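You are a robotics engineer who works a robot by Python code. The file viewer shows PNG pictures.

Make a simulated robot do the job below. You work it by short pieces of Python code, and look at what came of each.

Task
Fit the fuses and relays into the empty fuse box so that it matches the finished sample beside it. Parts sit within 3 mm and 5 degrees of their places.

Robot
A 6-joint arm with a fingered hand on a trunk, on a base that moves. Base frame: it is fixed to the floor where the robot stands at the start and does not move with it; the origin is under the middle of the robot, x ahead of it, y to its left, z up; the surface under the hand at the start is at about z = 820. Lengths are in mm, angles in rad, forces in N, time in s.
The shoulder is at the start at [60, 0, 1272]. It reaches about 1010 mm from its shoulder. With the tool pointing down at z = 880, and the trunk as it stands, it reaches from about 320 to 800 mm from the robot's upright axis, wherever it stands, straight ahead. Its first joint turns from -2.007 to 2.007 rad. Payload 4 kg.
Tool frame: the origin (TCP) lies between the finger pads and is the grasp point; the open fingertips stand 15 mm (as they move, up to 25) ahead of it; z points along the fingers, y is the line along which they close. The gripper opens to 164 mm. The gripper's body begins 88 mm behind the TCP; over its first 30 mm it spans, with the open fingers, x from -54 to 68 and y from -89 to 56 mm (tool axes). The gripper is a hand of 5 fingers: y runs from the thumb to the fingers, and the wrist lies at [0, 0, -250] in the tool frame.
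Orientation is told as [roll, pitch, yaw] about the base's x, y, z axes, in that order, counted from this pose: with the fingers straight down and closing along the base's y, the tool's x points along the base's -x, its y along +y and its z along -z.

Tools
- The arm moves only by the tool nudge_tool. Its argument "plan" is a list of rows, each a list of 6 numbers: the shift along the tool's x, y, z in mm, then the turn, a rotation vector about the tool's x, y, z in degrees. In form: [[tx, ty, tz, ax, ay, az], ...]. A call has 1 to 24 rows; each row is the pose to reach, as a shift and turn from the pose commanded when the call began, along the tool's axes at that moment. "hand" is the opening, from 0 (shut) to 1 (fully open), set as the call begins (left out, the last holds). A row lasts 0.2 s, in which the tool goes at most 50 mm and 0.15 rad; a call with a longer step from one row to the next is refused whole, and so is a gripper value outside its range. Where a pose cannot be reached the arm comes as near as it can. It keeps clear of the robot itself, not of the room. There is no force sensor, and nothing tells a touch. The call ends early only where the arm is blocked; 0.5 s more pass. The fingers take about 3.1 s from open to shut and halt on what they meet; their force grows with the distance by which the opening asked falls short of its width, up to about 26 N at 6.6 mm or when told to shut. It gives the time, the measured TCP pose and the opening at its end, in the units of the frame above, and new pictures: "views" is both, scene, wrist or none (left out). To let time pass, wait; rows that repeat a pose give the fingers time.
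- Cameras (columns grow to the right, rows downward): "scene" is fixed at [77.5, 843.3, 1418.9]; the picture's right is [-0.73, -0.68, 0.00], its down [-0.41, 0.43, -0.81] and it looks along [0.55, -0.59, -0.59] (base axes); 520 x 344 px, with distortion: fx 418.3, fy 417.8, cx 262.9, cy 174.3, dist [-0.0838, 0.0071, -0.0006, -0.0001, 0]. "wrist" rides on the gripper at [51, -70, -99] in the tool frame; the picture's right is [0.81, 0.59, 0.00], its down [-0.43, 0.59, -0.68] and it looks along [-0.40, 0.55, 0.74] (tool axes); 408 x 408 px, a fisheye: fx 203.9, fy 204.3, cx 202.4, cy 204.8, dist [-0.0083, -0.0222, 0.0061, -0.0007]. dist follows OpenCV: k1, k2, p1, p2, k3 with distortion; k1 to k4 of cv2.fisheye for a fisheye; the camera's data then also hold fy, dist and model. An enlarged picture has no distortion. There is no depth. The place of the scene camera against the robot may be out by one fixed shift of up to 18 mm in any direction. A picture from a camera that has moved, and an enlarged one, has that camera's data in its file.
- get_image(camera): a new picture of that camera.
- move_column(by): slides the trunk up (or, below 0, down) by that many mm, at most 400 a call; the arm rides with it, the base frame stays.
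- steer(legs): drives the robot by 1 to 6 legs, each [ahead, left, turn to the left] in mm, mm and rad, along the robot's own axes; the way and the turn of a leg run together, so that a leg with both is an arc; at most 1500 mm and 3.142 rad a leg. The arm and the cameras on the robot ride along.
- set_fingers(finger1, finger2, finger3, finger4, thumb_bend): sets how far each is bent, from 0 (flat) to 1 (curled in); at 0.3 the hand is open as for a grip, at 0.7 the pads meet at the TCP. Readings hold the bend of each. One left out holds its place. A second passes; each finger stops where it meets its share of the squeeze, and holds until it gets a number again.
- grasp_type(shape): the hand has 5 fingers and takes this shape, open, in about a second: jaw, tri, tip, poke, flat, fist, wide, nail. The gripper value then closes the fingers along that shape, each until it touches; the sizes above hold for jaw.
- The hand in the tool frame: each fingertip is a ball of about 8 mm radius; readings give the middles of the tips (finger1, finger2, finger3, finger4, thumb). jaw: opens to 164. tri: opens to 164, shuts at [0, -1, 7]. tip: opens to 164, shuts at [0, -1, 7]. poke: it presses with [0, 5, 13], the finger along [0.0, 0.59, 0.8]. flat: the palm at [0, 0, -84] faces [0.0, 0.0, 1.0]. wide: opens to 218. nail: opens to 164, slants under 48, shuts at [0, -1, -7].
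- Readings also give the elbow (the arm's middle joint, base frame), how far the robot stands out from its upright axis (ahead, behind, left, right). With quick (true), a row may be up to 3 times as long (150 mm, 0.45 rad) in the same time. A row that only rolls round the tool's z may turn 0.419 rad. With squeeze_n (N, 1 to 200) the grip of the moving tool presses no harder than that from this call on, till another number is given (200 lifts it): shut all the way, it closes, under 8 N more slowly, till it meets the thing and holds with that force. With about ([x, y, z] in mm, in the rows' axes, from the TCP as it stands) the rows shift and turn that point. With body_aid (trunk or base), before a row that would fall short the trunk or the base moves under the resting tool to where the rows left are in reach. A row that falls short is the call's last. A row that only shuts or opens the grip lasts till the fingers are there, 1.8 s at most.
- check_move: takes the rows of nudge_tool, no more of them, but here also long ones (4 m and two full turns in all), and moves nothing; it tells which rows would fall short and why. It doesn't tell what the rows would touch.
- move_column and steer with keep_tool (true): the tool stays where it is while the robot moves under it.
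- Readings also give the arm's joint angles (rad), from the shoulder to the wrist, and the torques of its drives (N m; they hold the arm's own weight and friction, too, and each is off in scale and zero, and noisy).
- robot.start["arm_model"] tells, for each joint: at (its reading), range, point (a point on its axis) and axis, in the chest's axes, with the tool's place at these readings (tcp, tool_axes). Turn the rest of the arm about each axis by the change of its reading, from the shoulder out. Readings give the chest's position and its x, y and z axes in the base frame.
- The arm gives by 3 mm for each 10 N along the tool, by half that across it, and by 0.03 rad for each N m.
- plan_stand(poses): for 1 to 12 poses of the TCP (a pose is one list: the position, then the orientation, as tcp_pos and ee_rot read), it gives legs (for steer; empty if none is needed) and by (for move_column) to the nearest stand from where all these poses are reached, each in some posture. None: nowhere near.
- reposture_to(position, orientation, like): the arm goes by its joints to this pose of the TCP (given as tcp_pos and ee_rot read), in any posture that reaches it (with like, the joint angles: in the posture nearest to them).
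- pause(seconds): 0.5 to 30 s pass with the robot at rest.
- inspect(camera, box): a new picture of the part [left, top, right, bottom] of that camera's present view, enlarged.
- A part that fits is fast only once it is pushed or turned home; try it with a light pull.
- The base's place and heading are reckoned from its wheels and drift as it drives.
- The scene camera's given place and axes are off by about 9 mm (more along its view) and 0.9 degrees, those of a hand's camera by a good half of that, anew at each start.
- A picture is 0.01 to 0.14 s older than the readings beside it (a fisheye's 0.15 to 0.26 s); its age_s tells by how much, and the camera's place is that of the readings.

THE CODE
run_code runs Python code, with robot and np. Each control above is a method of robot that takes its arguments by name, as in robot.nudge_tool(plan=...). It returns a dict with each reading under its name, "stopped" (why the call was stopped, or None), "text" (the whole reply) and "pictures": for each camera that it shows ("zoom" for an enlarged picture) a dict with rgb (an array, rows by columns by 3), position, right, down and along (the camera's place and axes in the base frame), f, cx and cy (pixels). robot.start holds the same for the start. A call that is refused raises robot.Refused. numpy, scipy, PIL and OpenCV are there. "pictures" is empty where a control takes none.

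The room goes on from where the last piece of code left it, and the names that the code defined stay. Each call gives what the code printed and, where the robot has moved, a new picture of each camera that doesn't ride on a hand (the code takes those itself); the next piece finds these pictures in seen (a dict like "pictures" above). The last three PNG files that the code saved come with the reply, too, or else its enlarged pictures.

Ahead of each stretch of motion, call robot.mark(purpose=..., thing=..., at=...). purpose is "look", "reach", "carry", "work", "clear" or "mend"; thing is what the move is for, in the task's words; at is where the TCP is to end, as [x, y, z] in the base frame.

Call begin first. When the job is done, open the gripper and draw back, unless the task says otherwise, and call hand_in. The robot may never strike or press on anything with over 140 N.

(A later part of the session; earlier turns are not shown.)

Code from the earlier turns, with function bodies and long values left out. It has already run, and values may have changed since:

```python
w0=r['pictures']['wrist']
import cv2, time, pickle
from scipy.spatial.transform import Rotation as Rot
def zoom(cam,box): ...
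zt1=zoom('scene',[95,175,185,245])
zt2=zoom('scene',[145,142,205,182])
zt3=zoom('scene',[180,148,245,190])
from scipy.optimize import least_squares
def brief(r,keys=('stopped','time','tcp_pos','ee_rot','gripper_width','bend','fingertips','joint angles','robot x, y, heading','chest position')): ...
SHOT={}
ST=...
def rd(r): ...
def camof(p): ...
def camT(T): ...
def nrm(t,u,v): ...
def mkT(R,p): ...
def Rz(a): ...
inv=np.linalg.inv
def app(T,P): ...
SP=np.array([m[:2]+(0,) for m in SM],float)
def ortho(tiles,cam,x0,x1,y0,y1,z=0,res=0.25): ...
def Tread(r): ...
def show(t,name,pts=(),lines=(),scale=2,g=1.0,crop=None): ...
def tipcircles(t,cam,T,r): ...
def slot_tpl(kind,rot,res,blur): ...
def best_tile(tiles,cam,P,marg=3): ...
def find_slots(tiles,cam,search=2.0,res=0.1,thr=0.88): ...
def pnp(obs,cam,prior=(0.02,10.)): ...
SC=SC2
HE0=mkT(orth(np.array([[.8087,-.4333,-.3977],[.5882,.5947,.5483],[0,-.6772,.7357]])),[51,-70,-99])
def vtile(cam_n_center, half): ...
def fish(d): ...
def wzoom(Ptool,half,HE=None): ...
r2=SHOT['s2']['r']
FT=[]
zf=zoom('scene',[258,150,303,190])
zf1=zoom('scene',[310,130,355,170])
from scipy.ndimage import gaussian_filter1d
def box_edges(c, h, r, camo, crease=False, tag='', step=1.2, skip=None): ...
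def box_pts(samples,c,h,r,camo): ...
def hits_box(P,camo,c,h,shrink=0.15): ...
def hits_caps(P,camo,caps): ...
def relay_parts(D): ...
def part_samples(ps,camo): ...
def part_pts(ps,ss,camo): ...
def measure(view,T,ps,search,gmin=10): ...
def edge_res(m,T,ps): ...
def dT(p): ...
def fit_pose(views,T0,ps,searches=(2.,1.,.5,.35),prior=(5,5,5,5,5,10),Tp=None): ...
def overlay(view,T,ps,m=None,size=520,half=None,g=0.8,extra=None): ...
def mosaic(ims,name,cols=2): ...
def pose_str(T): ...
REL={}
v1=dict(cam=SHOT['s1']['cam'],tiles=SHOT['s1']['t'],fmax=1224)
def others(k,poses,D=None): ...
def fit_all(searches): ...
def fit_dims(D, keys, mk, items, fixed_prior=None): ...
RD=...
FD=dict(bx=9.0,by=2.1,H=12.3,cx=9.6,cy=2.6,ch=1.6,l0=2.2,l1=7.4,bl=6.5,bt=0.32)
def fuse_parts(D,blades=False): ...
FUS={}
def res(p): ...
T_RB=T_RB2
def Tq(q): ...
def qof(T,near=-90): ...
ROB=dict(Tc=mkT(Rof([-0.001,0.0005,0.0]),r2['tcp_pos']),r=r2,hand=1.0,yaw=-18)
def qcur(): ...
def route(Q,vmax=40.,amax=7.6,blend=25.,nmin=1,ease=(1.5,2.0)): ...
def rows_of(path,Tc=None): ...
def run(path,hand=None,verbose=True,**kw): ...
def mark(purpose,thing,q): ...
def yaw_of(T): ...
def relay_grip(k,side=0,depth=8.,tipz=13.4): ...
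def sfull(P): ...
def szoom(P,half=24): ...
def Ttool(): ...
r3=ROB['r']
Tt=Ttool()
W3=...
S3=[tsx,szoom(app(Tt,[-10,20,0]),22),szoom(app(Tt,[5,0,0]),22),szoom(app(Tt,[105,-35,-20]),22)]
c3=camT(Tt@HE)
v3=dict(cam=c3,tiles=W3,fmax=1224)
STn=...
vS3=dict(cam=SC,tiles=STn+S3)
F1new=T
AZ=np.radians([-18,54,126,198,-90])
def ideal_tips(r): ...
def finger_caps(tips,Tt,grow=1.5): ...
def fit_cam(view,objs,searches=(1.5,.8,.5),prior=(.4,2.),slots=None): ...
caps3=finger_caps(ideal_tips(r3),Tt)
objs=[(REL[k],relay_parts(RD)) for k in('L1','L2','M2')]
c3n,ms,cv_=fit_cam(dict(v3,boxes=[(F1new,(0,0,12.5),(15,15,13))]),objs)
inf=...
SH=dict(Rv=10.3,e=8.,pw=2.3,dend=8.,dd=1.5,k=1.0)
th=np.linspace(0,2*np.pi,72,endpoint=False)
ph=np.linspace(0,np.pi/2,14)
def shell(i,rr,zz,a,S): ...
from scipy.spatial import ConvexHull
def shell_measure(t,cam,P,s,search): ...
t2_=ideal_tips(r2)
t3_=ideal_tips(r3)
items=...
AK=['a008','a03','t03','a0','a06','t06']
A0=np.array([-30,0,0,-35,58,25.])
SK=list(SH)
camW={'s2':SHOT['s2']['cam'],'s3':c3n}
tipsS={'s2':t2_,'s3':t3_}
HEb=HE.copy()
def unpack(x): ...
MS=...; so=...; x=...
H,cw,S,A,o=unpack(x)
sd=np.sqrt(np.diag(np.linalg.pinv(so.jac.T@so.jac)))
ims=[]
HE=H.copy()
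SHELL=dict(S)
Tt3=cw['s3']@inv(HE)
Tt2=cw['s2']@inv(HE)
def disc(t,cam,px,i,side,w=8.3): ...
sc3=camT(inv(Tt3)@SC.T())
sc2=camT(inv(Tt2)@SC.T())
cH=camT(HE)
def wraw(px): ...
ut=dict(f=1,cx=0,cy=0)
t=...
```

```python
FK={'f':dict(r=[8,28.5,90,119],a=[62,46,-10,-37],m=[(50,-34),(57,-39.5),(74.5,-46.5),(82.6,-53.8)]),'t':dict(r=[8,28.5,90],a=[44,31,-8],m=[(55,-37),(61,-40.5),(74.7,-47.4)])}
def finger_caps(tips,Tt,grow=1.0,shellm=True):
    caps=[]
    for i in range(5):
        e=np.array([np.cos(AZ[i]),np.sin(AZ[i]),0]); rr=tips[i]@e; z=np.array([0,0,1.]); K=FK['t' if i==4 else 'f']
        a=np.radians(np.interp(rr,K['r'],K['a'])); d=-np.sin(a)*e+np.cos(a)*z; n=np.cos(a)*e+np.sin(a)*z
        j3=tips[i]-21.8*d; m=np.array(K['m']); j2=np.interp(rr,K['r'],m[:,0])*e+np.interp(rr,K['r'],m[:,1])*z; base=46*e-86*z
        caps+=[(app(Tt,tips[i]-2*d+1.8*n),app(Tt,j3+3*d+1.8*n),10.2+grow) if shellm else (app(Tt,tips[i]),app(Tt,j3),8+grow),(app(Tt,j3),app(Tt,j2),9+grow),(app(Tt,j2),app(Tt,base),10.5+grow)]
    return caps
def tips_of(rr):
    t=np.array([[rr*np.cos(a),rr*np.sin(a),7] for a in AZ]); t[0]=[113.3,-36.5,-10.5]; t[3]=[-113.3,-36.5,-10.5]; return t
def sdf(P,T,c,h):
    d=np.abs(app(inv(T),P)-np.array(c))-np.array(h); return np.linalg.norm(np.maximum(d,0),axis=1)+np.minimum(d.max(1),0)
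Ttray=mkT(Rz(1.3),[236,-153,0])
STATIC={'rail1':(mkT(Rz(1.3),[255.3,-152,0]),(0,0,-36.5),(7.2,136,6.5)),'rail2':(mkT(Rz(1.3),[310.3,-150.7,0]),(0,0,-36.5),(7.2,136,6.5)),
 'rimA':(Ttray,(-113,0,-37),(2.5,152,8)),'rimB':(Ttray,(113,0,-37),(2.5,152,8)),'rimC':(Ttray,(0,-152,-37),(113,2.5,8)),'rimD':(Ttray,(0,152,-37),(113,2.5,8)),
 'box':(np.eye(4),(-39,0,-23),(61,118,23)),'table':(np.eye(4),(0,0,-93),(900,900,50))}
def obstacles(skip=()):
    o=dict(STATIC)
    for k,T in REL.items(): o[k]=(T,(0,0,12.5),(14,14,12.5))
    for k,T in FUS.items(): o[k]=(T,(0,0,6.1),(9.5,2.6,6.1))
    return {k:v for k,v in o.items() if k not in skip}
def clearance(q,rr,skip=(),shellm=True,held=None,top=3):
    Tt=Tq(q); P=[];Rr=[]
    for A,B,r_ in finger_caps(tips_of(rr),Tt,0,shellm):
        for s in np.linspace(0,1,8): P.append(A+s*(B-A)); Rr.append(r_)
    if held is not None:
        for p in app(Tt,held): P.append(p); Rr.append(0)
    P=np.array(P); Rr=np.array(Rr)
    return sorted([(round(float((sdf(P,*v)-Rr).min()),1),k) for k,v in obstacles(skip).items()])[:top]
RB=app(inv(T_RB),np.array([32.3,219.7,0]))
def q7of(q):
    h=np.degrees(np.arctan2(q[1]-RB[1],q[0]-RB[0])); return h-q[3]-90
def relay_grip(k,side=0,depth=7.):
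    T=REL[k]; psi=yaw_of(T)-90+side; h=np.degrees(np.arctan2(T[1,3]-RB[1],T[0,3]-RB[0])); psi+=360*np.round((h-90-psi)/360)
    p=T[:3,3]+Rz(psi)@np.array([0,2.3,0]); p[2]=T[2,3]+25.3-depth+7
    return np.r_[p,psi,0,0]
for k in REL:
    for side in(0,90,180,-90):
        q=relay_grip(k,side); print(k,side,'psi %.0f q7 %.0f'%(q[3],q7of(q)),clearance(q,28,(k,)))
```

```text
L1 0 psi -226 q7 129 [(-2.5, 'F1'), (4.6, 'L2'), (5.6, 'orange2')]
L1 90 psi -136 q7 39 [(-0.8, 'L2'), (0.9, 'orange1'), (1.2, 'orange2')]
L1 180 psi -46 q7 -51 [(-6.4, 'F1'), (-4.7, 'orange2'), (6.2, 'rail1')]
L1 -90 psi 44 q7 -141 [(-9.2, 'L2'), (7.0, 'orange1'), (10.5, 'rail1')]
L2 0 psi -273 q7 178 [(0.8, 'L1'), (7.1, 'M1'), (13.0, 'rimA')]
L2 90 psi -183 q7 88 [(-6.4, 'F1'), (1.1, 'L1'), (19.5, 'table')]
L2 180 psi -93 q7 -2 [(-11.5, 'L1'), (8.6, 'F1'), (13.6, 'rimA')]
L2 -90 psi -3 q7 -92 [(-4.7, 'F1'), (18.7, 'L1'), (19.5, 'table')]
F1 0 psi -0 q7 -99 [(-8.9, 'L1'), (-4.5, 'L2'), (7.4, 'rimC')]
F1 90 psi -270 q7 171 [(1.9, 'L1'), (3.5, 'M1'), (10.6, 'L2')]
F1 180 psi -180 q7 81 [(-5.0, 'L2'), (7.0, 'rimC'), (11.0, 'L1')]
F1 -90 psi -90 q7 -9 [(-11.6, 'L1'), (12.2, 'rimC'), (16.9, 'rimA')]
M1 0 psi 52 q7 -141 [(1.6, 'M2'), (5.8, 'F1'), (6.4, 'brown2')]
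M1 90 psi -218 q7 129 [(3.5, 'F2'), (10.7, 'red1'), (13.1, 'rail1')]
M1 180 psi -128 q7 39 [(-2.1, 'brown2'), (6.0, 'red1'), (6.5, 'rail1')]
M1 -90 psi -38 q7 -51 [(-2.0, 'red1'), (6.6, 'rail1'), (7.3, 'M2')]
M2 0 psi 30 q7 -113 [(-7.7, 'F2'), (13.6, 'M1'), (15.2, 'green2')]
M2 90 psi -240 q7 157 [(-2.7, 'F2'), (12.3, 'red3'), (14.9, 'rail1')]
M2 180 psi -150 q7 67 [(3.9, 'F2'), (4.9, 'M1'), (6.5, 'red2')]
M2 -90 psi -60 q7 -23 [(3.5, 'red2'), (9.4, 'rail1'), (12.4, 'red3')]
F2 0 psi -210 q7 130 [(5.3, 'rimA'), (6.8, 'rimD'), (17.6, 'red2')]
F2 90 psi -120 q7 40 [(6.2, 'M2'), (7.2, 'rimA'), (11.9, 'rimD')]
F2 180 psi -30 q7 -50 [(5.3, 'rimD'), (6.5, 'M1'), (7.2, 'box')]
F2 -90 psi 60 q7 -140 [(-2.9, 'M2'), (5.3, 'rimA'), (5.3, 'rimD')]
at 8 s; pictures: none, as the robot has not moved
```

```python
T_RB=T_RB@mkT(np.eye(3),[0.3,-1.9,0])
c3n=camT(cw['s3']); v3['cam']=c3n; v3['caps']=vS3['caps']=finger_caps(t3_,Tt3)
def fuse_parts(D,blades=False):
    hb=D['H']-D['ch']
    ps=[dict(c=(0,0,hb/2),h=(D['bx'],D['by'],hb/2),r=D['rb'],tag='body',solid=True,step=0.8,skip=lambda ax,a,sa,b,sb: ax!=2 and sb>0),
        dict(c=(0,0,hb+D['ch']/2),h=(D['cx'],D['cy'],D['ch']/2),r=D['rc'],tag='cap',solid=True,step=0.8,skip=lambda ax,a,sa,b,sb: ax==2 or sb<0)]
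    if blades:
        for s in(-1,1): ps.append(dict(c=(s*(D['l0']+D['l1'])/2,0,-D['bl']/2),h=((D['l1']-D['l0'])/2,D['bt'],D['bl']/2),r=0.,tag='blade',solid=True,step=0.7,w=0.7,skip=lambda ax,a,sa,b,sb: ax==1 or (ax!=2 and sb>0)))
    return ps
FD.update(rb=0.4,rc=0.2,bx=8.6,H=12.,cx=9.5,cy=2.5)
relb=lambda: [(T,(0,0,12.5),(14,14,12.8)) for T in REL.values()]
vS0=dict(cam=SC,tiles=ST+STn[:1]+STn[2:],boxes=relb())
v1['caps']=finger_caps(ideal_tips(SHOT['s1']['r']),SHOT['s1']['cam'].T()@inv(HE),2); v1['boxes']=relb(); v3['boxes']=relb()
FI={}
def fit_fuses(searches):
    for k in FUS:
        Tp=mkT(Rz(91.3),FUS[k][:3,3]); FUS[k],FI[k]=fit_pose([vS0,v3,v1],FUS[k],fuse_parts(FD),searches=searches,prior=(2,2,1,1.5,.3,1),Tp=Tp)
fit_fuses((1.2,.8,.5))
for it in range(2):
    FD,Ts=fit_dims(FD,['bx','by','H','cx','cy'],fuse_parts,[(FUS[k],FI[k]['ms'],(2,2,1,1,.3,1)) for k in FUS])
    for k,T in zip(FUS,Ts): FUS[k]=T
    fit_fuses((.5,.4))
for k in FUS: print(k,pose_str(FUS[k]),FI[k]['n'],FI[k]['inl'])
ks_=['brown1','brown2','green1','yellow1']
mosaic([overlay(v3,FUS[k],fuse_parts(FD),FI[k]['ms'][1],size=330,half=15) for k in ks_]+[overlay(vS0,FUS[k],fuse_parts(FD),FI[k]['ms'][0],size=330,half=15) for k in ks_]+[overlay(v3,FUS[k],fuse_parts(FD),size=330,half=15,extra='none') for k in ks_],'a.png',4)
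```

```text
{'bx': (np.float64(8.815), np.float64(0.02)), 'by': (np.float64(1.993), np.float64(0.02)), 'H': (np.float64(12.023), np.float64(0.08)), 'cx': (np.float64(9.698), np.float64(0.09)), 'cy': (np.float64(2.777), np.float64(0.09))}
{'bx': (np.float64(8.84), np.float64(0.02)), 'by': (np.float64(1.976), np.float64(0.02)), 'H': (np.float64(12.024), np.float64(0.08)), 'cx': (np.float64(9.731), np.float64(0.09)), 'cy': (np.float64(2.858), np.float64(0.08))}
blue1 p=[ 313.48 -264.26  -29.84] yaw=91.33 pitch=0.15 roll=-0.97 [66, 0, 0] [59, 0, 0]
blue2 p=[ 312.47 -226.19  -29.78] yaw=91.31 pitch=0.17 roll=-1.37 [66, 0, 0] [59, 0, 0]
blue3 p=[ 312.16 -188.93  -30.44] yaw=91.28 pitch=0.13 roll=-1.11 [66, 0, 1] [60, 0, 1]
orange1 p=[ 258.66 -265.86  -30.04] yaw=91.32 pitch=0.15 roll=-0.66 [54, 0, 0] [53, 0, 0]
orange2 p=[ 258.14 -228.38  -30.48] yaw=91.28 pitch=0.18 roll=-0.80 [65, 0, 2] [63, 0, 1]
brown1 p=[ 256.91 -190.01  -30.55] yaw=91.62 pitch=0.07 roll=-0.67 [66, 66, 63] [37, 65, 33]
brown2 p=[ 255.88 -151.98  -30.66] yaw=91.55 pitch=-0.02 roll=-0.33 [60, 66, 64] [26, 65, 43]
red1 p=[ 255.3  -114.3   -30.69] yaw=91.32 pitch=0.22 roll=-0.66 [66, 0, 55] [63, 0, 31]
red2 p=[254.32 -76.32 -30.72] yaw=91.41 pitch=0.19 roll=-0.35 [66, 0, 65] [66, 0, 42]
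red3 p=[252.84 -37.85 -30.73] yaw=91.51 pitch=0.05 roll=-0.68 [66, 66, 65] [25, 61, 39]
yellow2 p=[ 309.61 -112.5   -30.58] yaw=91.10 pitch=0.15 roll=1.31 [66, 66, 65] [22, 48, 41]
green1 p=[308.89 -74.62 -30.74] yaw=90.94 pitch=0.36 roll=-0.44 [66, 56, 63] [26, 44, 36]
green2 p=[308.42 -36.94 -30.67] yaw=91.29 pitch=0.19 roll=-0.73 [66, 0, 63] [59, 0, 23]
yellow1 p=[ 310.76 -150.52  -30.62] yaw=91.48 pitch=-0.11 roll=0.42 [66, 29, 65] [21, 28, 36]
at 8 s; pictures: a.png
```

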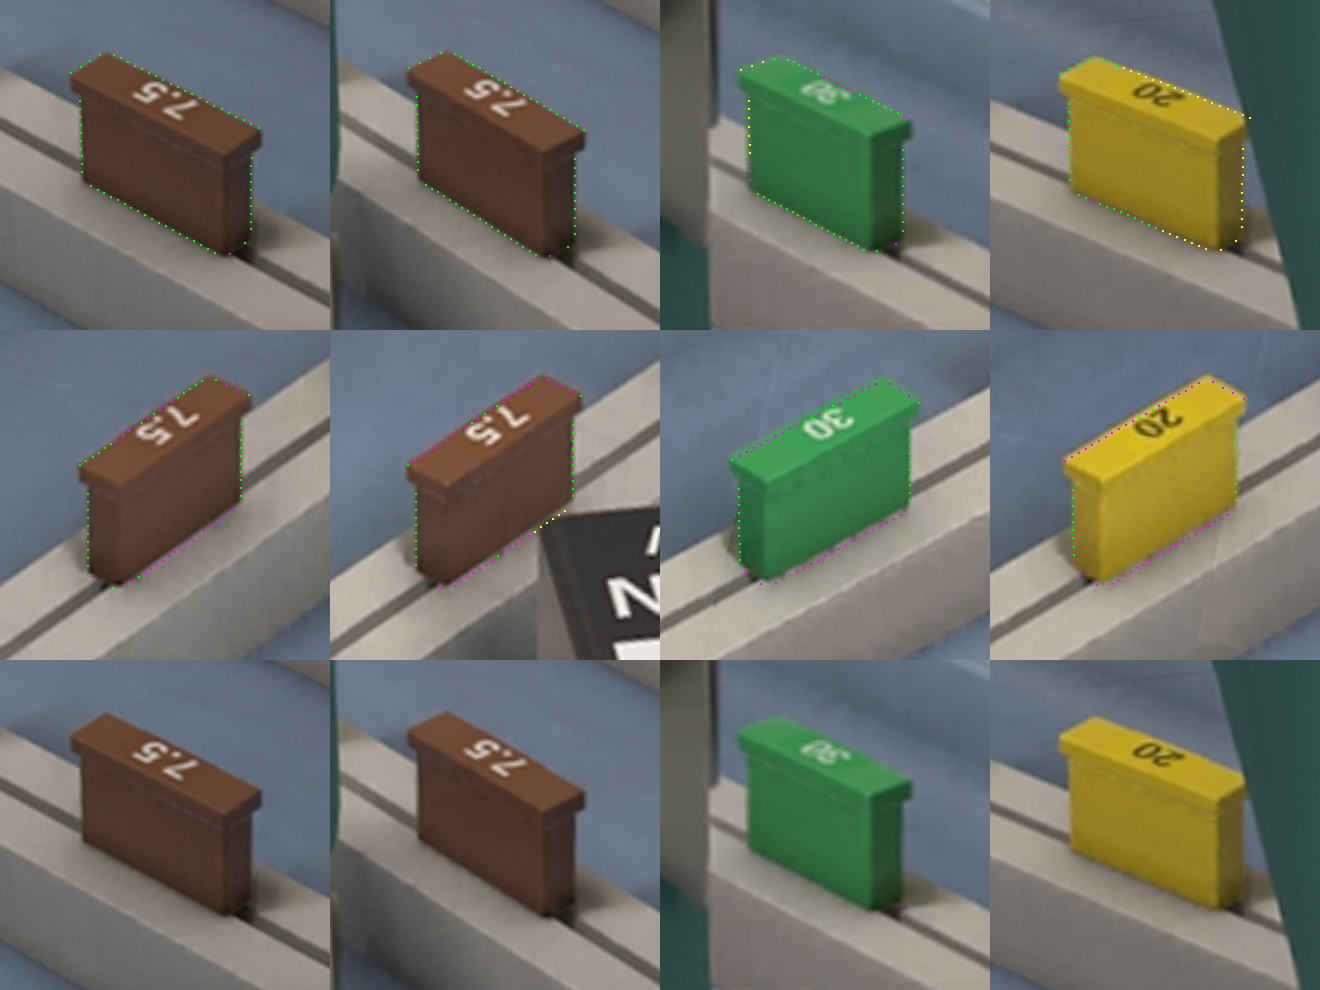

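```python
for k in FUS:
    p=FUS[k][:3,3].copy()
    if abs(p[2]+30.65)>0.05: d=p-SC.o; p=p+d*(-30.65-p[2])/d[2]
    FUS[k]=mkT(Rz(91.35),p)
def parts_of(k): return relay_parts(RD) if k in RELN else fuse_parts(FD)
RELN=set(REL)
def allobj(): return {**REL,**FUS}
def occl(skip=()):
    return [(T,(0,0,12.5),(14,14,12.8)) if k in RELN else (T,(0,0,6),(9.5,2.6,6)) for k,T in allobj().items() if k not in skip]
def visfrac(cam,caps,k):
    T=allobj()[k]; ps=parts_of(k); camo=app(inv(T),cam.o); P=app(T,part_pts(ps,part_samples(ps,camo),camo)[0][::3])
    d=(P-cam.o)@cam.R; ang=np.degrees(np.arccos(d[:,2]/np.linalg.norm(d,axis=1)))
    ok=(ang<52)&~hits_caps(P,cam.o,caps)&(d[:,1]/d[:,2]<0.62)
    for Tb,c,h in occl((k,)): ok&=~hits_box(app(inv(Tb),P),app(inv(Tb),cam.o),c,h)
    return ok.mean(),np.linalg.norm(T[:3,3]-cam.o)
OBS=[]
def look_tray(target,nmax=5,pic=True):
    r=ROB['r']; Tt=Ttool(); cam=camT(Tt@HE); tips=ideal_tips(r); caps=finger_caps(tips,Tt)
    sc=sorted([(-(lambda f,d:f*(1.5 if k in RELN else 1)/d if f>0.45 else 0)(*visfrac(cam,caps,k)),k) for k in allobj() if k!=target])
    use=[k for s,k in sc if s<0][:nmax]; tiles=[]
    for k in use+[target]:
        T=allobj()[k]; c=app(T,[0,0,12 if k in RELN else 6]); D=np.linalg.norm(c-cam.o)
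        tiles.append(wzoom(app(inv(Tt),c),max(30,204*(25 if k in RELN else 14)/D),HE))
    T=allobj()[target]; st_=[szoom(app(T,[0,0,12 if target in RELN else 6]),24)]
    vw=dict(cam=cam,tiles=tiles,fmax=1224,caps=caps); vs=dict(cam=SC,tiles=st_,caps=caps,boxes=occl((target,)))
    objs=[(allobj()[k],parts_of(k)) for k in use]
    c2,ms,cv_=fit_cam(dict(vw,boxes=occl(use)),objs,searches=(2.5,1.2,.6),prior=(.15,1.2))
    Tn=c2.T()@inv(HE); caps=finger_caps(tips,Tn); vw.update(cam=c2,caps=caps,boxes=occl((target,))); vs['caps']=caps
    T2,inf=fit_pose([vs,vw],T,parts_of(target),searches=(1.5,.8,.5),prior=(2,2,.3,.3,.3,2))
    q=qof(Tn,ROB['yaw']); print('used',use,[int((abs(edge_res(m,*o))<3).sum()) for m,o in zip(ms,objs)],[int(m['ok'].sum()) for m in ms])
    print('true-cmd',np.round(q-qcur(),2),'true-read',np.round(q-qof(Tt,ROB['yaw']),2)); print(target,'moved',np.round(T2[:3,3]-T[:3,3],2),pose_str(T2),inf['n'],inf['inl'])
    OBS.append(dict(kind='tray',cam=c2,r=r,Tc=ROB['Tc'].copy(),vw=vw,vs=vs,use=use,target=target,poses=dict(allobj())))
    if pic: mosaic([overlay(vs,T2,parts_of(target),inf['ms'][0],size=330),overlay(vw,T2,parts_of(target),inf['ms'][1],size=330)]+[overlay(vw,*o,m,size=330) for o,m in zip(objs,ms)][:4],'a.png',3)
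    return q,T2
qg=relay_grip('L1',90,6.5); qh=qg+[0,0,25,0,0,0]; q0=qcur(); print(qg,clearance(qg,27,('L1',)),clearance(qg,27,('L1',),False))
path=route([q0,np.r_[qh[:2],qh[2]+6,qh[3:]],qh],vmax=30,blend=10,ease=(1.5,1.5)); print(len(path),min(clearance(q,27.5)[0] for q in path))
mark('reach','LAMP relay',qg)
r=run(path,hand=(27-8)/82)
qt,T2=look_tray('L1')
```

```text
[ 220.72474835 -241.88061378   -6.21128661 -135.7768749     0.
    0.        ] [(-0.0, 'L2'), (1.7, 'orange2'), (2.8, 'orange1')] [(3.6, 'L2'), (5.1, 'orange2'), (6.4, 'orange1')]
20 (12.9, 'L1')
t=12.4 rows=20 cmd [ 220.72 -241.88   18.79 -135.78    0.      0.  ] read-cmd [-1.13 -0.87 -0.21 -0.22 -0.04  0.36] w 38.8
used ['M1', 'L2', 'brown2', 'brown1', 'orange2'] [113, 85, 42, 50, 51] [131, 102, 64, 62, 64]
true-cmd [-1.12 -1.2   3.13  1.02 -0.31  0.31] true-read [ 0.02 -0.34  3.34  1.24 -0.27 -0.05]
L1 moved [0.11 0.11 0.7 ] p=[ 219.23 -240.12  -31.31] yaw=-135.75 pitch=-0.26 roll=-0.42 [66, 104] [54, 92]
at 12 s; pictures: scene, a.png
```

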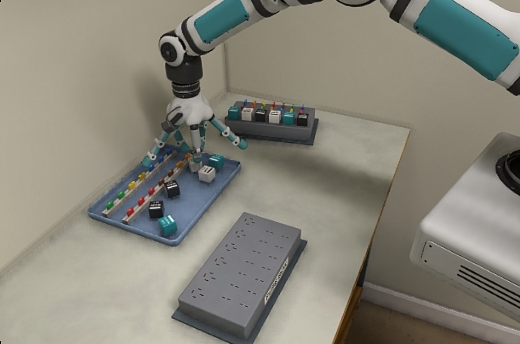

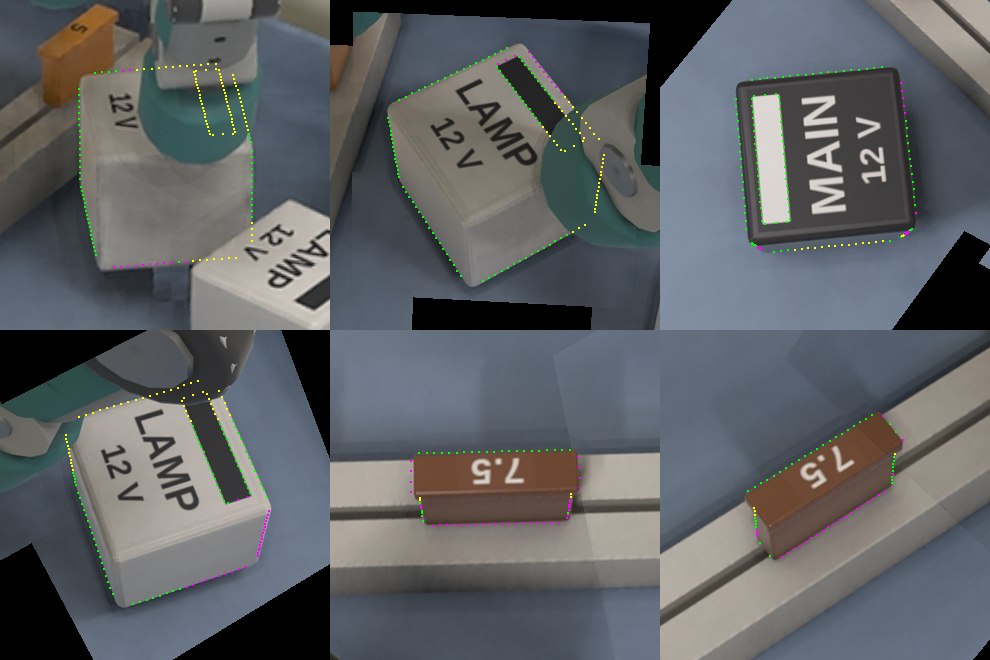

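```python
from scipy.sparse import lil_matrix
LD=dict(w=7.0,g=0.6,L=135.,h=12.)
def rail_parts(D):
    ps=[]
    for s in(-1,1): ps.append(dict(c=(0,s*(D['w']+D['g'])/2,-D['h']/2),h=(D['L'],(D['w']-D['g'])/2,D['h']/2),r=0.,tag='rail',solid=True,crease=True,step=3.,w=.6,skip=lambda ax,a,sa,b,sb: ax==2 or sb<0))
    return ps
RAIL={'rail1':mkT(Rz(91.35),[255.7,-152,-30.7]),'rail2':mkT(Rz(91.35),[310.7,-150.7,-30.7])}
def fuse_parts(D,blades=False):
    hb=D['H']-D['ch']
    ps=[dict(c=(0,0,hb/2),h=(D['bx'],D['by'],hb/2),r=D['rb'],tag='body',solid=True,step=0.8,skip=lambda ax,a,sa,b,sb: ax!=2 and sb>0),
        dict(c=(0,0,hb+D['ch']/2),h=(D['cx'],D['cy'],D['ch']/2),r=D['rc'],tag='cap',solid=True,step=0.8,crease=True,skip=lambda ax,a,sa,b,sb: ax==2 or sb<0)]
    if blades:
        for s in(-1,1): ps.append(dict(c=(s*(D['l0']+D['l1'])/2,0,-D['bl']/2),h=((D['l1']-D['l0'])/2,D['bt'],D['bl']/2),r=0.,tag='blade',solid=True,step=0.7,w=0.7,skip=lambda ax,a,sa,b,sb: ax==1 or (ax!=2 and sb>0)))
    return ps
FD.update(cx=9.55,cy=2.6)
o4=OBS[-1]; Tt=Ttool()
extra=[wzoom(app(inv(Tt),app(allobj()[k],[0,0,6])),32,HE) for k in('red1','yellow1','blue3','blue2','yellow2','orange1')]+[zoom('wrist',[130,60,280,210]),zoom('wrist',[150,140,300,290])]
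o4['vw']['tiles']+=extra
def BA(views,poses,dims,dkeys,searches,verbose=True):
    # views: dicts with cam, tiles, caps, free(bool), prior(Tcam,(sp,sr)), slots, objs(list of names), alias
    names=list(poses); kind=lambda k:'r' if k[:2] in RELN else ('l' if k.startswith('rail') else 'f')
    mk={'r':relay_parts,'f':fuse_parts,'l':rail_parts}; fv=[v for v in views if v.get('free')]
    for s in searches:
        ms=[]
        for vi,v in enumerate(views):
            for k in v['objs']:
                bx=[(poses[j],(0,0,12.5),(14,14,12.8)) if kind(j)=='r' else (poses[j],(0,0,6),(9.6,2.8,6)) for j in v['objs'] if j!=k and kind(j)!='l']
                camo=app(inv(poses[k]),v['cam'].o)
                m=measure(dict(v,boxes=bx),poses[k],mk[kind(k)](dims[kind(k)]),s if kind(k)!='l' else min(s,.8))
                if m['ok'].sum()>8: ms.append((v,k,m))
        nc=6*len(fv); no=6*len(names); nd=len(dkeys); N=nc+no+nd+2
        def unp(x):
            cams={id(v):(camT(v['cam'].T()@dT(x[6*fv.index(v):6*fv.index(v)+6])) if v.get('free') else v['cam']) for v in views} if False else {}
            for v in views: cams[id(v)]=v['cam']
            for j,v in enumerate(fv): cams[id(v)]=camT(v['cam'].T()@dT(x[6*j:6*j+6]))
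            P={k:poses[k]@dT(x[nc+6*j:nc+6*j+6]) for j,k in enumerate(names)}
            D={a:dict(b) for a,b in dims.items()}
            for j,(a,b) in enumerate(dkeys): D[a][b]=D[a][b]+x[nc+no+j]
            return cams,P,D
        zr=np.mean([poses[k][2,3] for k in names if kind(k)=='r']); zf_=np.mean([poses[k][2,3] for k in names if kind(k)!='r'])
        fvi={id(v):j for j,v in enumerate(fv)}
        def blocks(x):
            cams,P,D=unp(x); ps={a:mk[a](D[a]) for a in D}; out=[]
            for v,k,m in ms:
                j=names.index(k); cols=list(range(nc+6*j,nc+6*j+6))+[nc+no+i for i,(a,b) in enumerate(dkeys) if a==kind(k)]+(list(range(6*fvi[id(v)],6*fvi[id(v)]+6)) if v.get('free') else [])
                e=edge_res(dict(m,cam=cams[id(v)]),P[k],ps[kind(k)]); c=2+4*s; out.append((np.sign(e)*c*np.sqrt(np.log1p((e/c)**2))/2.5,cols))
            for j,v in enumerate(fv):
                c=cams[id(v)]; cols=list(range(6*j,6*j+6))
                if v.get('slots'):
                    ob=v['slots']; kk=[o[0] for o in ob]; out.append((((c.n(SP[kk])-np.array([o[1] for o in ob]))*(((SP[kk]-c.o)@c.R[:,2])/np.array([np.hypot(.03,.15*o[3]) for o in ob]))[:,None]).ravel(),cols))
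                out.append((x[6*j:6*j+6]/[5,5,5,2,2,2],cols))
            for j,k in enumerate(names):
                T=P[k]; tl=np.degrees(T[2,:2]); kd=kind(k)
                out.append((np.r_[(T[2,3]-(zr+x[-2] if kd=='r' else zf_+x[-1]))/.03,tl/([.05,.05] if kd!='f' else [.1,.7]),x[nc+6*j:nc+6*j+2]/3,(yaw_of(T)-91.35)/1 if kd!='r' else x[nc+6*j+5]/5],list(range(nc+6*j,nc+6*j+6))+[N-2,N-1]))
            out.append((x[nc+no:nc+no+nd]/.5,list(range(nc+no,nc+no+nd))))
            return out
        b0=blocks(np.zeros(N)); Sp=lil_matrix((sum(len(b[0]) for b in b0),N),dtype=int); i=0
        for e,cols in b0: Sp[i:i+len(e),cols]=1; i+=len(e)
        from scipy.optimize._numdiff import approx_derivative, group_columns
        Sp=Sp.tocsr(); gr=group_columns(Sp); F=lambda x:np.concatenate([b[0] for b in blocks(x)]); x=np.zeros(N)
        for it in range(6):
            J=approx_derivative(F,x,method='2-point',abs_step=1e-4,sparsity=(Sp,gr)); Hs=(J.T@J).toarray()+1e-6*np.eye(N); dx=-np.linalg.solve(Hs,J.T@F(x)); 
            c0_=np.sum(F(x)**2); a=1.
            while np.sum(F(x+a*dx)**2)>c0_ and a>.01: a/=2
            x=x+a*dx
        cams,poses,dims=unp(x)
        for v in fv: v['cam']=cams[id(v)]
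        sd=np.sqrt(np.diag(inv(Hs)))
        if verbose: print(s,'rms',round(np.sqrt(np.mean(F(x)**2)),3),len(F(x)),{a+b:round(float(dims[a][b]),2) for a,b in dkeys})
    return poses,dims,ms,sd
poses={**allobj(),**RAIL}; F1old=mkT(Rz(90.5),[148.04,-265.82,-31.81]); poses['F1o']=F1old
now=[k for k in poses if k!='F1o']; old=[k for k in poses if k!='F1']
VW=[dict(cam=SC,tiles=ST,objs=old),dict(cam=SC,tiles=[STn[1],S3[1]],objs=['F1'],caps=v3['caps']),
    dict(cam=SHOT['s1']['cam'],tiles=SHOT['s1']['t'],fmax=1224,caps=v1['caps'],objs=old,free=True,slots=SHOT['s1']['ob']),
    dict(cam=camT(cw['s2']),tiles=SHOT['s2']['t']+FT[1:3],fmax=1224,caps=finger_caps(t2_,Tt2,2),objs=old,free=True,slots=SHOT['s2']['ob']),
    dict(cam=c3n,tiles=W3[:-2],fmax=1224,caps=v3['caps'],objs=now,free=True),
    dict(cam=o4['cam'],tiles=o4['vw']['tiles'],fmax=1224,caps=o4['vw']['caps'],objs=now,free=True)]
dims={'r':RD,'f':FD,'l':LD}
DK=[('r',k) for k in('a','H','r','b0','b1','bw')]+[('f',k) for k in('bx','by','H','cx','cy')]+[('l',k) for k in('w','g','L')]
t0=time.time()
poses,dims,ms,sd=BA(VW,poses,dims,DK,(1.0,.7,.5,.4)); print(time.time()-t0)
for v,rr in zip(VW[2:],(SHOT['s1']['r'],r2,r3,o4['r'])):
    a=qof(inv(T_RB)@Tread(rr),0); print(np.round(qof(v['cam'].T()@inv(HE),0)-a,2),np.round(a))
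print(np.round(sd[:24],2))
for k in poses: print(k,pose_str(poses[k]))
```

```text
1.0 rms 1.23 8053 {'ra': 14.04, 'rH': 25.37, 'rr': 2.07, 'rb0': 6.68, 'rb1': 11.2, 'rbw': 10.68, 'fbx': 8.93, 'fby': 1.94, 'fH': 12.2, 'fcx': 9.51, 'fcy': 2.6, 'lw': 6.98, 'lg': 0.71, 'lL': 135.12}
0.7 rms 0.648 8136 {'ra': 14.04, 'rH': 25.33, 'rr': 2.04, 'rb0': 6.68, 'rb1': 11.2, 'rbw': 10.68, 'fbx': 8.95, 'fby': 1.92, 'fH': 12.26, 'fcx': 9.5, 'fcy': 2.61, 'lw': 7.0, 'lg': 0.87, 'lL': 135.09}
0.5 rms 0.55 8071 {'ra': 14.04, 'rH': 25.34, 'rr': 2.06, 'rb0': 6.69, 'rb1': 11.2, 'rbw': 10.68, 'fbx': 8.96, 'fby': 1.92, 'fH': 12.26, 'fcx': 9.5, 'fcy': 2.62, 'lw': 7.0, 'lg': 0.87, 'lL': 135.08}
0.4 rms 0.491 7978 {'ra': 14.05, 'rH': 25.35, 'rr': 2.08, 'rb0': 6.69, 'rb1': 11.21, 'rbw': 10.68, 'fbx': 8.95, 'fby': 1.92, 'fH': 12.27, 'fcx': 9.5, 'fcy': 2.63, 'lw': 7.01, 'lg': 0.87, 'lL': 135.08}
48.70275163650513
[-0.91 -1.66  1.43 -0.11 -0.02 -0.04] [ -11. -228.  197.  -18.   -0.    0.]
[-0.76 -1.21 -0.9  -0.09  0.48 -0.29] [ -11. -229.   88.  -18.   -0.    0.]
[ 0.45  0.65 -1.01 -0.08 -0.03 -0.02] [ 147. -263.   31.    0.   -0.    0.]
[-0.02 -0.81  2.77  1.15  0.1  -0.11] [ 220. -243.   19. -136.   -0.    0.]
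[0.16 0.12 0.08 0.02 0.02 0.01 0.17 0.08 0.1  0.02 0.03 0.01 0.1  0.08
 0.09 0.02 0.01 0.01 0.08 0.08 0.08 0.03 0.02 0.02]
L1 p=[ 219.26 -240.26  -31.58] yaw=-135.87 pitch=-0.03 roll=-0.04
L2 p=[ 172.49 -216.75  -31.61] yaw=177.11 pitch=-0.12 roll=-0.00
F1 p=[ 178.13 -269.1   -31.62] yaw=89.59 pitch=0.00 roll=-0.01
M1 p=[ 214.49 -135.92  -31.67] yaw=142.17 pitch=0.00 roll=0.01
M2 p=[202.8  -63.72 -31.7 ] yaw=120.09 pitch=0.01 roll=0.00
F2 p=[153.62 -34.94 -31.64] yaw=-120.00 pitch=0.02 roll=-0.01
blue1 p=[ 314.15 -265.17  -30.64] yaw=91.38 pitch=0.03 roll=0.03
blue2 p=[ 313.19 -227.06  -30.63] yaw=91.40 pitch=0.02 roll=-0.23
blue3 p=[ 312.23 -188.99  -30.63] yaw=91.58 pitch=0.02 roll=-0.28
orange1 p=[ 259.08 -266.45  -30.63] yaw=91.25 pitch=0.02 roll=-0.06
orange2 p=[ 258.13 -228.41  -30.63] yaw=91.06 pitch=0.05 roll=-0.07
brown1 p=[ 257.18 -190.33  -30.61] yaw=91.35 pitch=0.06 roll=-0.20
brown2 p=[ 256.22 -152.34  -30.64] yaw=91.50 pitch=0.03 roll=0.03
red1 p=[ 255.29 -114.36  -30.65] yaw=91.68 pitch=-0.03 roll=-0.07
red2 p=[254.35 -76.32 -30.63] yaw=91.71 pitch=0.06 roll=-0.35
red3 p=[253.43 -38.3  -30.62] yaw=91.56 pitch=0.02 roll=-0.58
yellow2 p=[ 310.29 -112.96  -30.63] yaw=91.38 pitch=0.05 roll=-0.49
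green1 p=[309.36 -74.97 -30.64] yaw=91.60 pitch=0.09 roll=-0.54
green2 p=[308.41 -36.96 -30.63] yaw=91.59 pitch=0.01 roll=-0.38
yellow1 p=[ 311.27 -151.02  -30.64] yaw=91.93 pitch=0.03 roll=-0.37
rail1 p=[ 256.17 -152.31  -30.65] yaw=91.43 pitch=0.03 roll=-0.00
rail2 p=[ 311.13 -150.95  -30.65] yaw=91.44 pitch=0.03 roll=-0.01
F1o p=[ 148.1  -265.8   -31.64] yaw=90.42 pitch=-0.00 roll=0.00
at 12 s; pictures: 132_zoom.png, 133_zoom.png, 134_zoom.png
```

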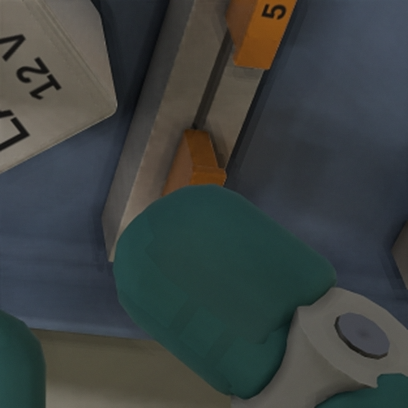

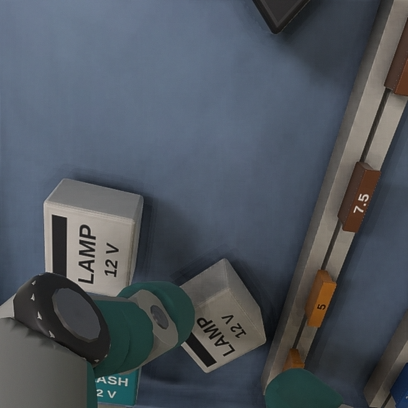

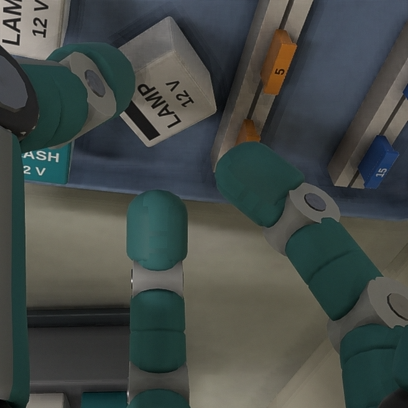

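```python
RD,FD,LD=dims['r'],dims['f'],dims['l']
for k in REL: REL[k]=poses[k]
for k in FUS: FUS[k]=mkT(Rz(91.43),np.r_[poses[k][:2,3],-30.63])
for k in RAIL: RAIL[k]=poses[k]
rr=robot.get_image(camera='wrist'); print(rr['text']); print(rr.keys()); print(o4['r'])
for v,t,rr_ in zip(VW[2:],(SHOT['s1']['w'],SHOT['s2']['w'],SHOT['s3']['w'],rr['pictures']['wrist']),(SHOT['s1']['r'],r2,r3,o4['r'])):
    Tg=camof(t).T()@inv(HE0); print(np.round(qof(inv(T_RB)@Tg,0)-qof(inv(T_RB)@Tread(rr_),0),2))
Tt4=VW[-1]['cam'].T()@inv(HE); ts=szoom(app(Tt4,[0,0,0]),26)
def shell_lines(t,cam,Tt,tips,idx=(1,2,4)):
    L=[]
    for i in idx:
        rr=np.hypot(*tips[i,:2]); K=FK['t' if i==4 else 'f']; P,s=shell(i,rr,tips[i,2],np.interp(rr,K['r'],K['a']),SHELL)
        px=cam.px(t,app(Tt,P)); hp=px[ConvexHull(px).vertices]; L+=[(hp[j],hp[j-1]) for j in range(len(hp))]
    return L
tp=ideal_tips(o4['r']); tp[[1,2,4],2]=7
show(ts,'a.png',lines=shell_lines(ts,SC,Tt4,tp),g=.8); t=extra[-1]; show(t,'b.png',lines=shell_lines(t,camT(HE),np.eye(4),tp),g=.8)
```

```text
taken
dict_keys(['stopped', 'text', 'taken', 'pictures'])
{'stopped': None, 'time': 12.4, 'tcp_pos': [762.7, 362.2, 885.2], 'ee_rot': [-0.004, -0.005, -2.06], 'gripper_width': 38.8, 'shape': 'tri', 'bend': [0.0, 0.61, 0.61, 0.02, 0.6], 'fingertips': [[112.7, -37.1, -11.7], [15.9, 21.1, 6.0], [-16.2, 22.1, 6.2], [-110.5, -35.9, -7.7], [-0.5, -26.8, 5.7]], 'joint angles': [-0.208, 1.012, 0.0, 1.115, -0.002, 1.018, 0.696], 'joint torques': [1.73, -37.66, -0.58, -12.11, 0.21, 0.07, -0.26], 'elbow': [406.0, 283.6, 1316.6], "joints allow a turn about the tool's z of": [2.269, -3.665], 'trunk travel left (down, up)': [-690.0, 300.0], 'robot x, y, heading': [32.3, 219.7, -0.001], 'stands out': [800.0, 321.0, 308.0, 308.0], 'chest position': [35.7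, 220.9, 1163.2], 'chest axes': [[1.0, 0.0005, -0.0024], [-0.0005, 1.0, -0.0015], [0.0024, 0.0015, 1.0]]}
[-0.45 -0.39 -0.62 -0.    0.03  0.02]
[-1.03 -0.87 -0.31  0.01 -0.    0.02]
[ 0.01  0.47 -0.77 -0.05  0.24 -0.05]
[-1.17 -1.23 -1.32  0.11 -0.07  0.04]
at 12 s; pictures: a.png, b.png
```

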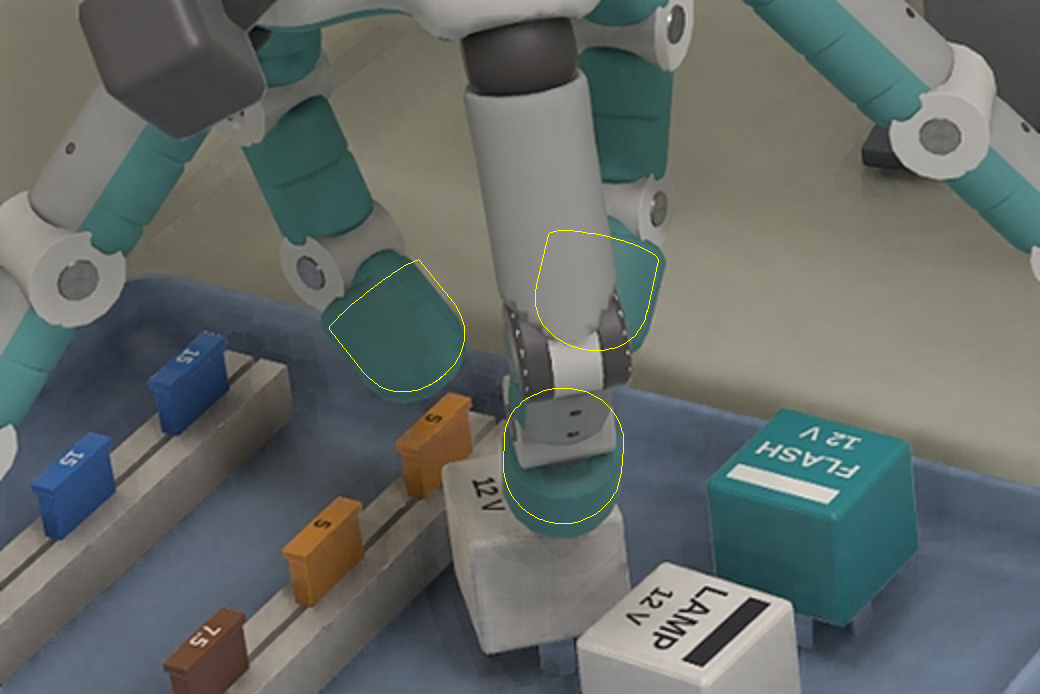

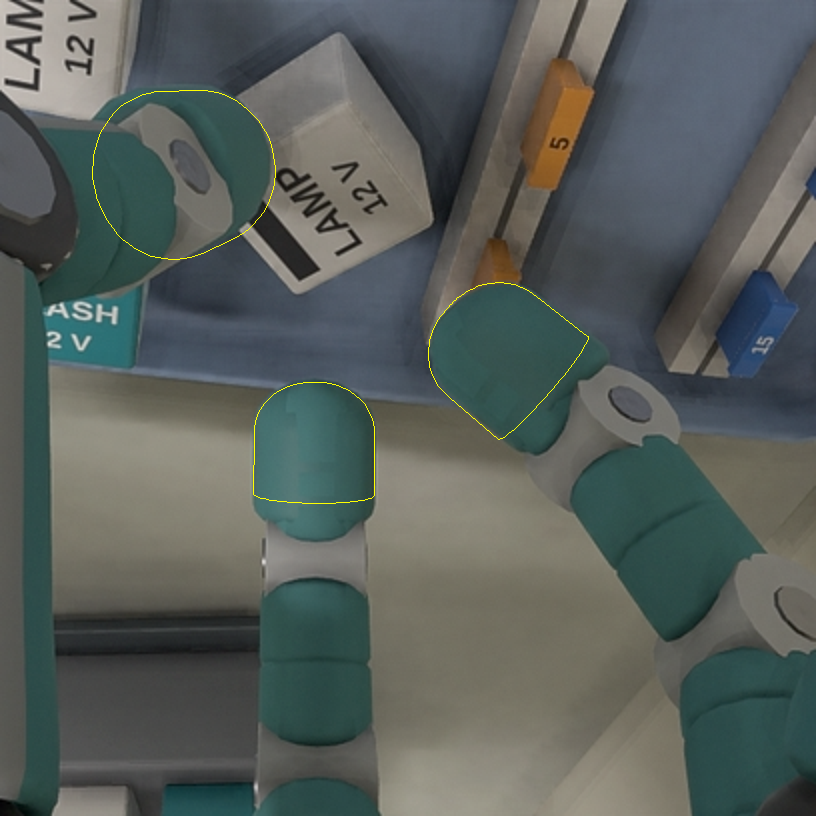

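```python
v4=VW[-1]
print([ (round(t['f']),t['age_s'],np.round(t['position'],1).tolist()) for t in v4['tiles']])
new=[wzoom(app(inv(Tt4),app(allobj()[k],[0,0,12 if k in RELN else 6])),36,HE) for k in('M1','L2','L1','brown1','orange2','blue3','blue1')]
for k in ('M1','L2','L1','brown2','brown1','orange2','blue3','blue1','F1'):
    out=[]
    for tl in (v4['tiles'][:6],v4['tiles'][6:12],v4['tiles'][12:],new):
        m=measure(dict(v4,tiles=tl,boxes=occl((k,))),allobj()[k],parts_of(k),0.6)
        if m['ok'].sum()<10: out.append('   -   '); continue
        e=edge_res(m,allobj()[k],parts_of(k))*m['sg'][m['ok']]; sh=np.linalg.lstsq(m['nn'][m['ok']],e,rcond=None)[0]
        out.append('%s rms %.2f n%d'%(np.round(sh,2),np.median(abs(e)),m['ok'].sum()))
    print(k,out)
t=o4['vs']['tiles'][0]; show(t,'a.png',lines=shell_lines(t,SC,Tt4,tp),g=.8)
mosaic([overlay(v4,allobj()[k],parts_of(k),size=330) for k in ('M1','L2','L1','brown1','orange2','blue3','blue1','F1','red1')],'b.png',3)
```

```text
[(396, 0.202, [724.6, 438.9, 982.8]), (1030, 0.202, [724.6, 438.9, 982.8]), (597, 0.202, [724.6, 438.9, 982.8]), (948, 0.202, [724.6, 438.9, 982.8]), (1177, 0.202, [724.6, 438.9, 982.8]), (1297, 0.202, [724.6, 438.9, 982.8]), (228, 0.202, [724.6, 438.9, 982.8]), (241, 0.202, [724.6, 438.9, 982.8]), (632, 0.202, [724.6, 438.9, 982.8]), (832, 0.202, [724.6, 438.9, 982.8]), (295, 0.202, [724.6, 438.9, 982.8]), (1198, 0.202, [724.6, 438.9, 982.8]), (422, 0.202, [724.6, 438.9, 982.8]), (482, 0.202, [724.6, 438.9, 982.8])]
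M1 ['[0.01 0.03] rms 0.05 n131', '   -   ', '[-0.08  0.11] rms 0.11 n21', '[0.03 0.01] rms 0.05 n133']
L2 ['[0.01 0.03] rms 0.02 n119', '   -   ', '[0.06 0.11] rms 0.04 n119', '[-0.03  0.  ] rms 0.06 n118']
L1 ['[-0.02 -0.02] rms 0.06 n103', '[-0.12 -0.09] rms 0.10 n28', '[0.04 0.05] rms 0.05 n103', '[-0.06 -0.08] rms 0.05 n103']
brown2 ['[0.01 0.01] rms 0.07 n87', '[0.07 0.06] rms 0.12 n83', '[ 0.05 -0.12] rms 0.05 n24', '[-0.01  0.01] rms 0.03 n86']
brown1 ['[0.03 0.03] rms 0.04 n89', '[0.29 0.39] rms 0.20 n33', '[0.11 0.13] rms 0.08 n88', '[0.02 0.03] rms 0.05 n89']
orange2 ['[-0.01  0.02] rms 0.02 n90', '[ 0.09 -0.07] rms 0.05 n35', '[0.08 0.12] rms 0.11 n87', '[0.01 0.04] rms 0.04 n90']
blue3 ['   -   ', '[0.01 0.05] rms 0.03 n90', '   -   ', '[0.   0.07] rms 0.04 n90']
blue1 ['   -   ', '[-0.01 -0.  ] rms 0.04 n79', '[0.06 0.05] rms 0.09 n90', '[-0.   -0.01] rms 0.05 n91']
F1 ['   -   ', '   -   ', '[0.02 0.1 ] rms 0.10 n23', '   -   ']
at 12 s; pictures: a.png, b.png
```

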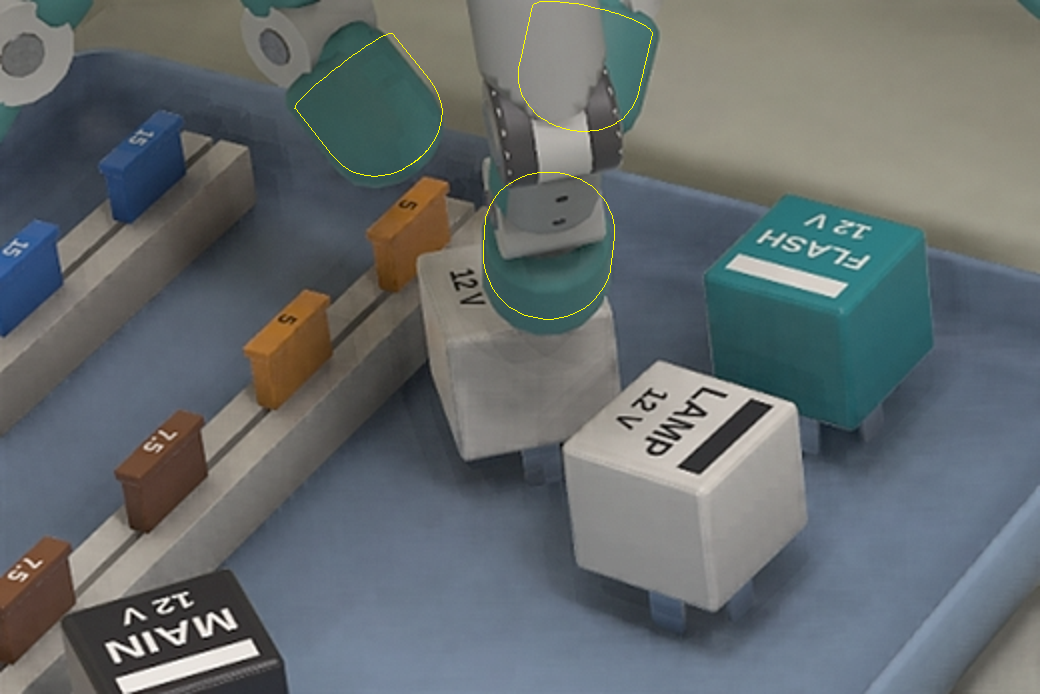

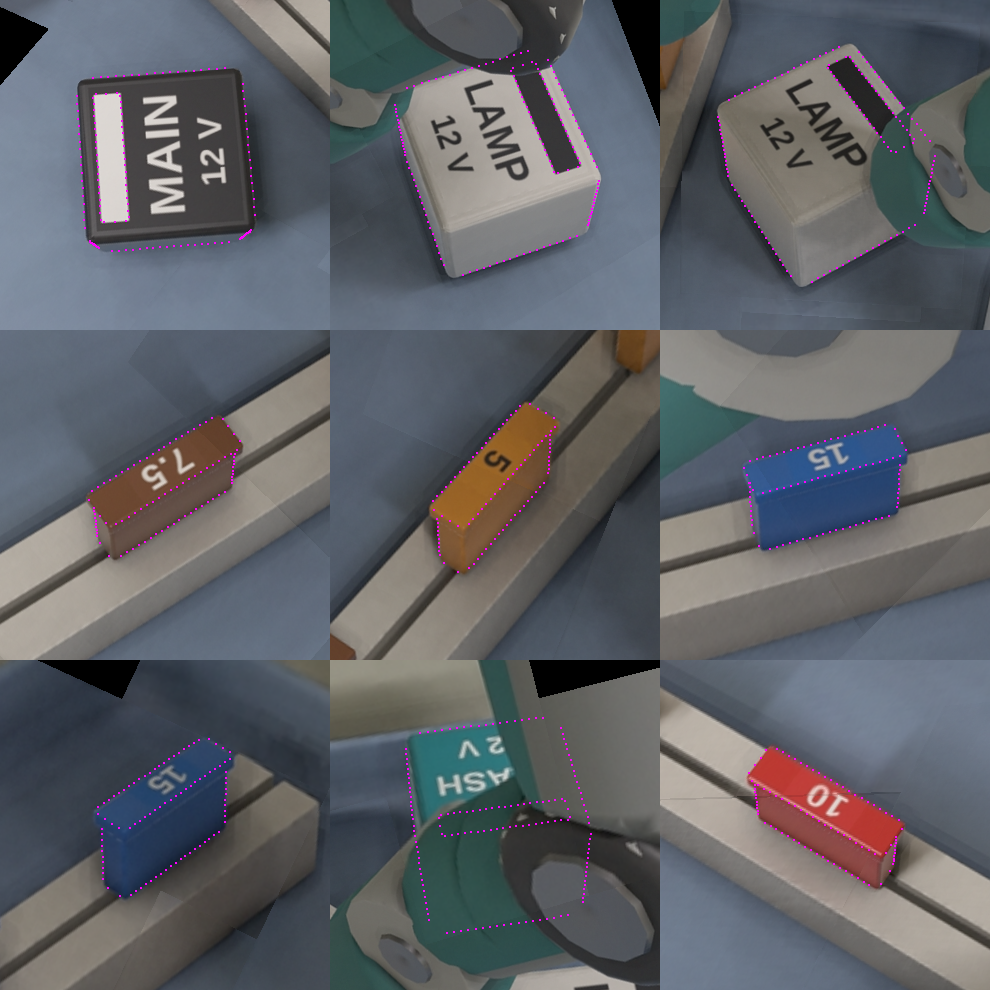

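```python
r=robot.pause(seconds=0.5); ROB['r']=rd(r); brief(r)
qt,T2=look_tray('L1')
```

```text
stopped : None
time : 12.9
tcp_pos : [763.1, 362.4, 885.2]
ee_rot : [-0.003, -0.004, -2.055]
gripper_width : 38.8
bend : [0.0, 0.61, 0.61, 0.02, 0.6]
fingertips : [[112.7, -37.1, -11.7], [15.9, 21.1, 6.0], [-16.2, 22.1, 6.2], [-110.5, -35.9, -7.7], [-0.5, -26.8, 5.7]]
joint angles : [-0.208, 1.012, 0.0, 1.115, 0.0, 1.016, 0.693]
robot x, y, heading : [32.4, 219.7, -0.001]
chest position : [35.6, 220.9, 1163.2]
used ['M1', 'L2', 'brown2', 'brown1', 'orange2'] [119, 106, 85, 86, 90] [133, 106, 86, 89, 90]
true-cmd [-0.78 -1.57  0.56 -0.1  -0.04  0.42] true-read [-0.09 -0.77  0.77 -0.16  0.    0.14]
L1 moved [-0.05  0.12  0.22] p=[ 219.21 -240.14  -31.36] yaw=-135.83 pitch=-0.14 roll=-0.19 [66, 105] [66, 101]
at 13 s; pictures: scene, a.png
```

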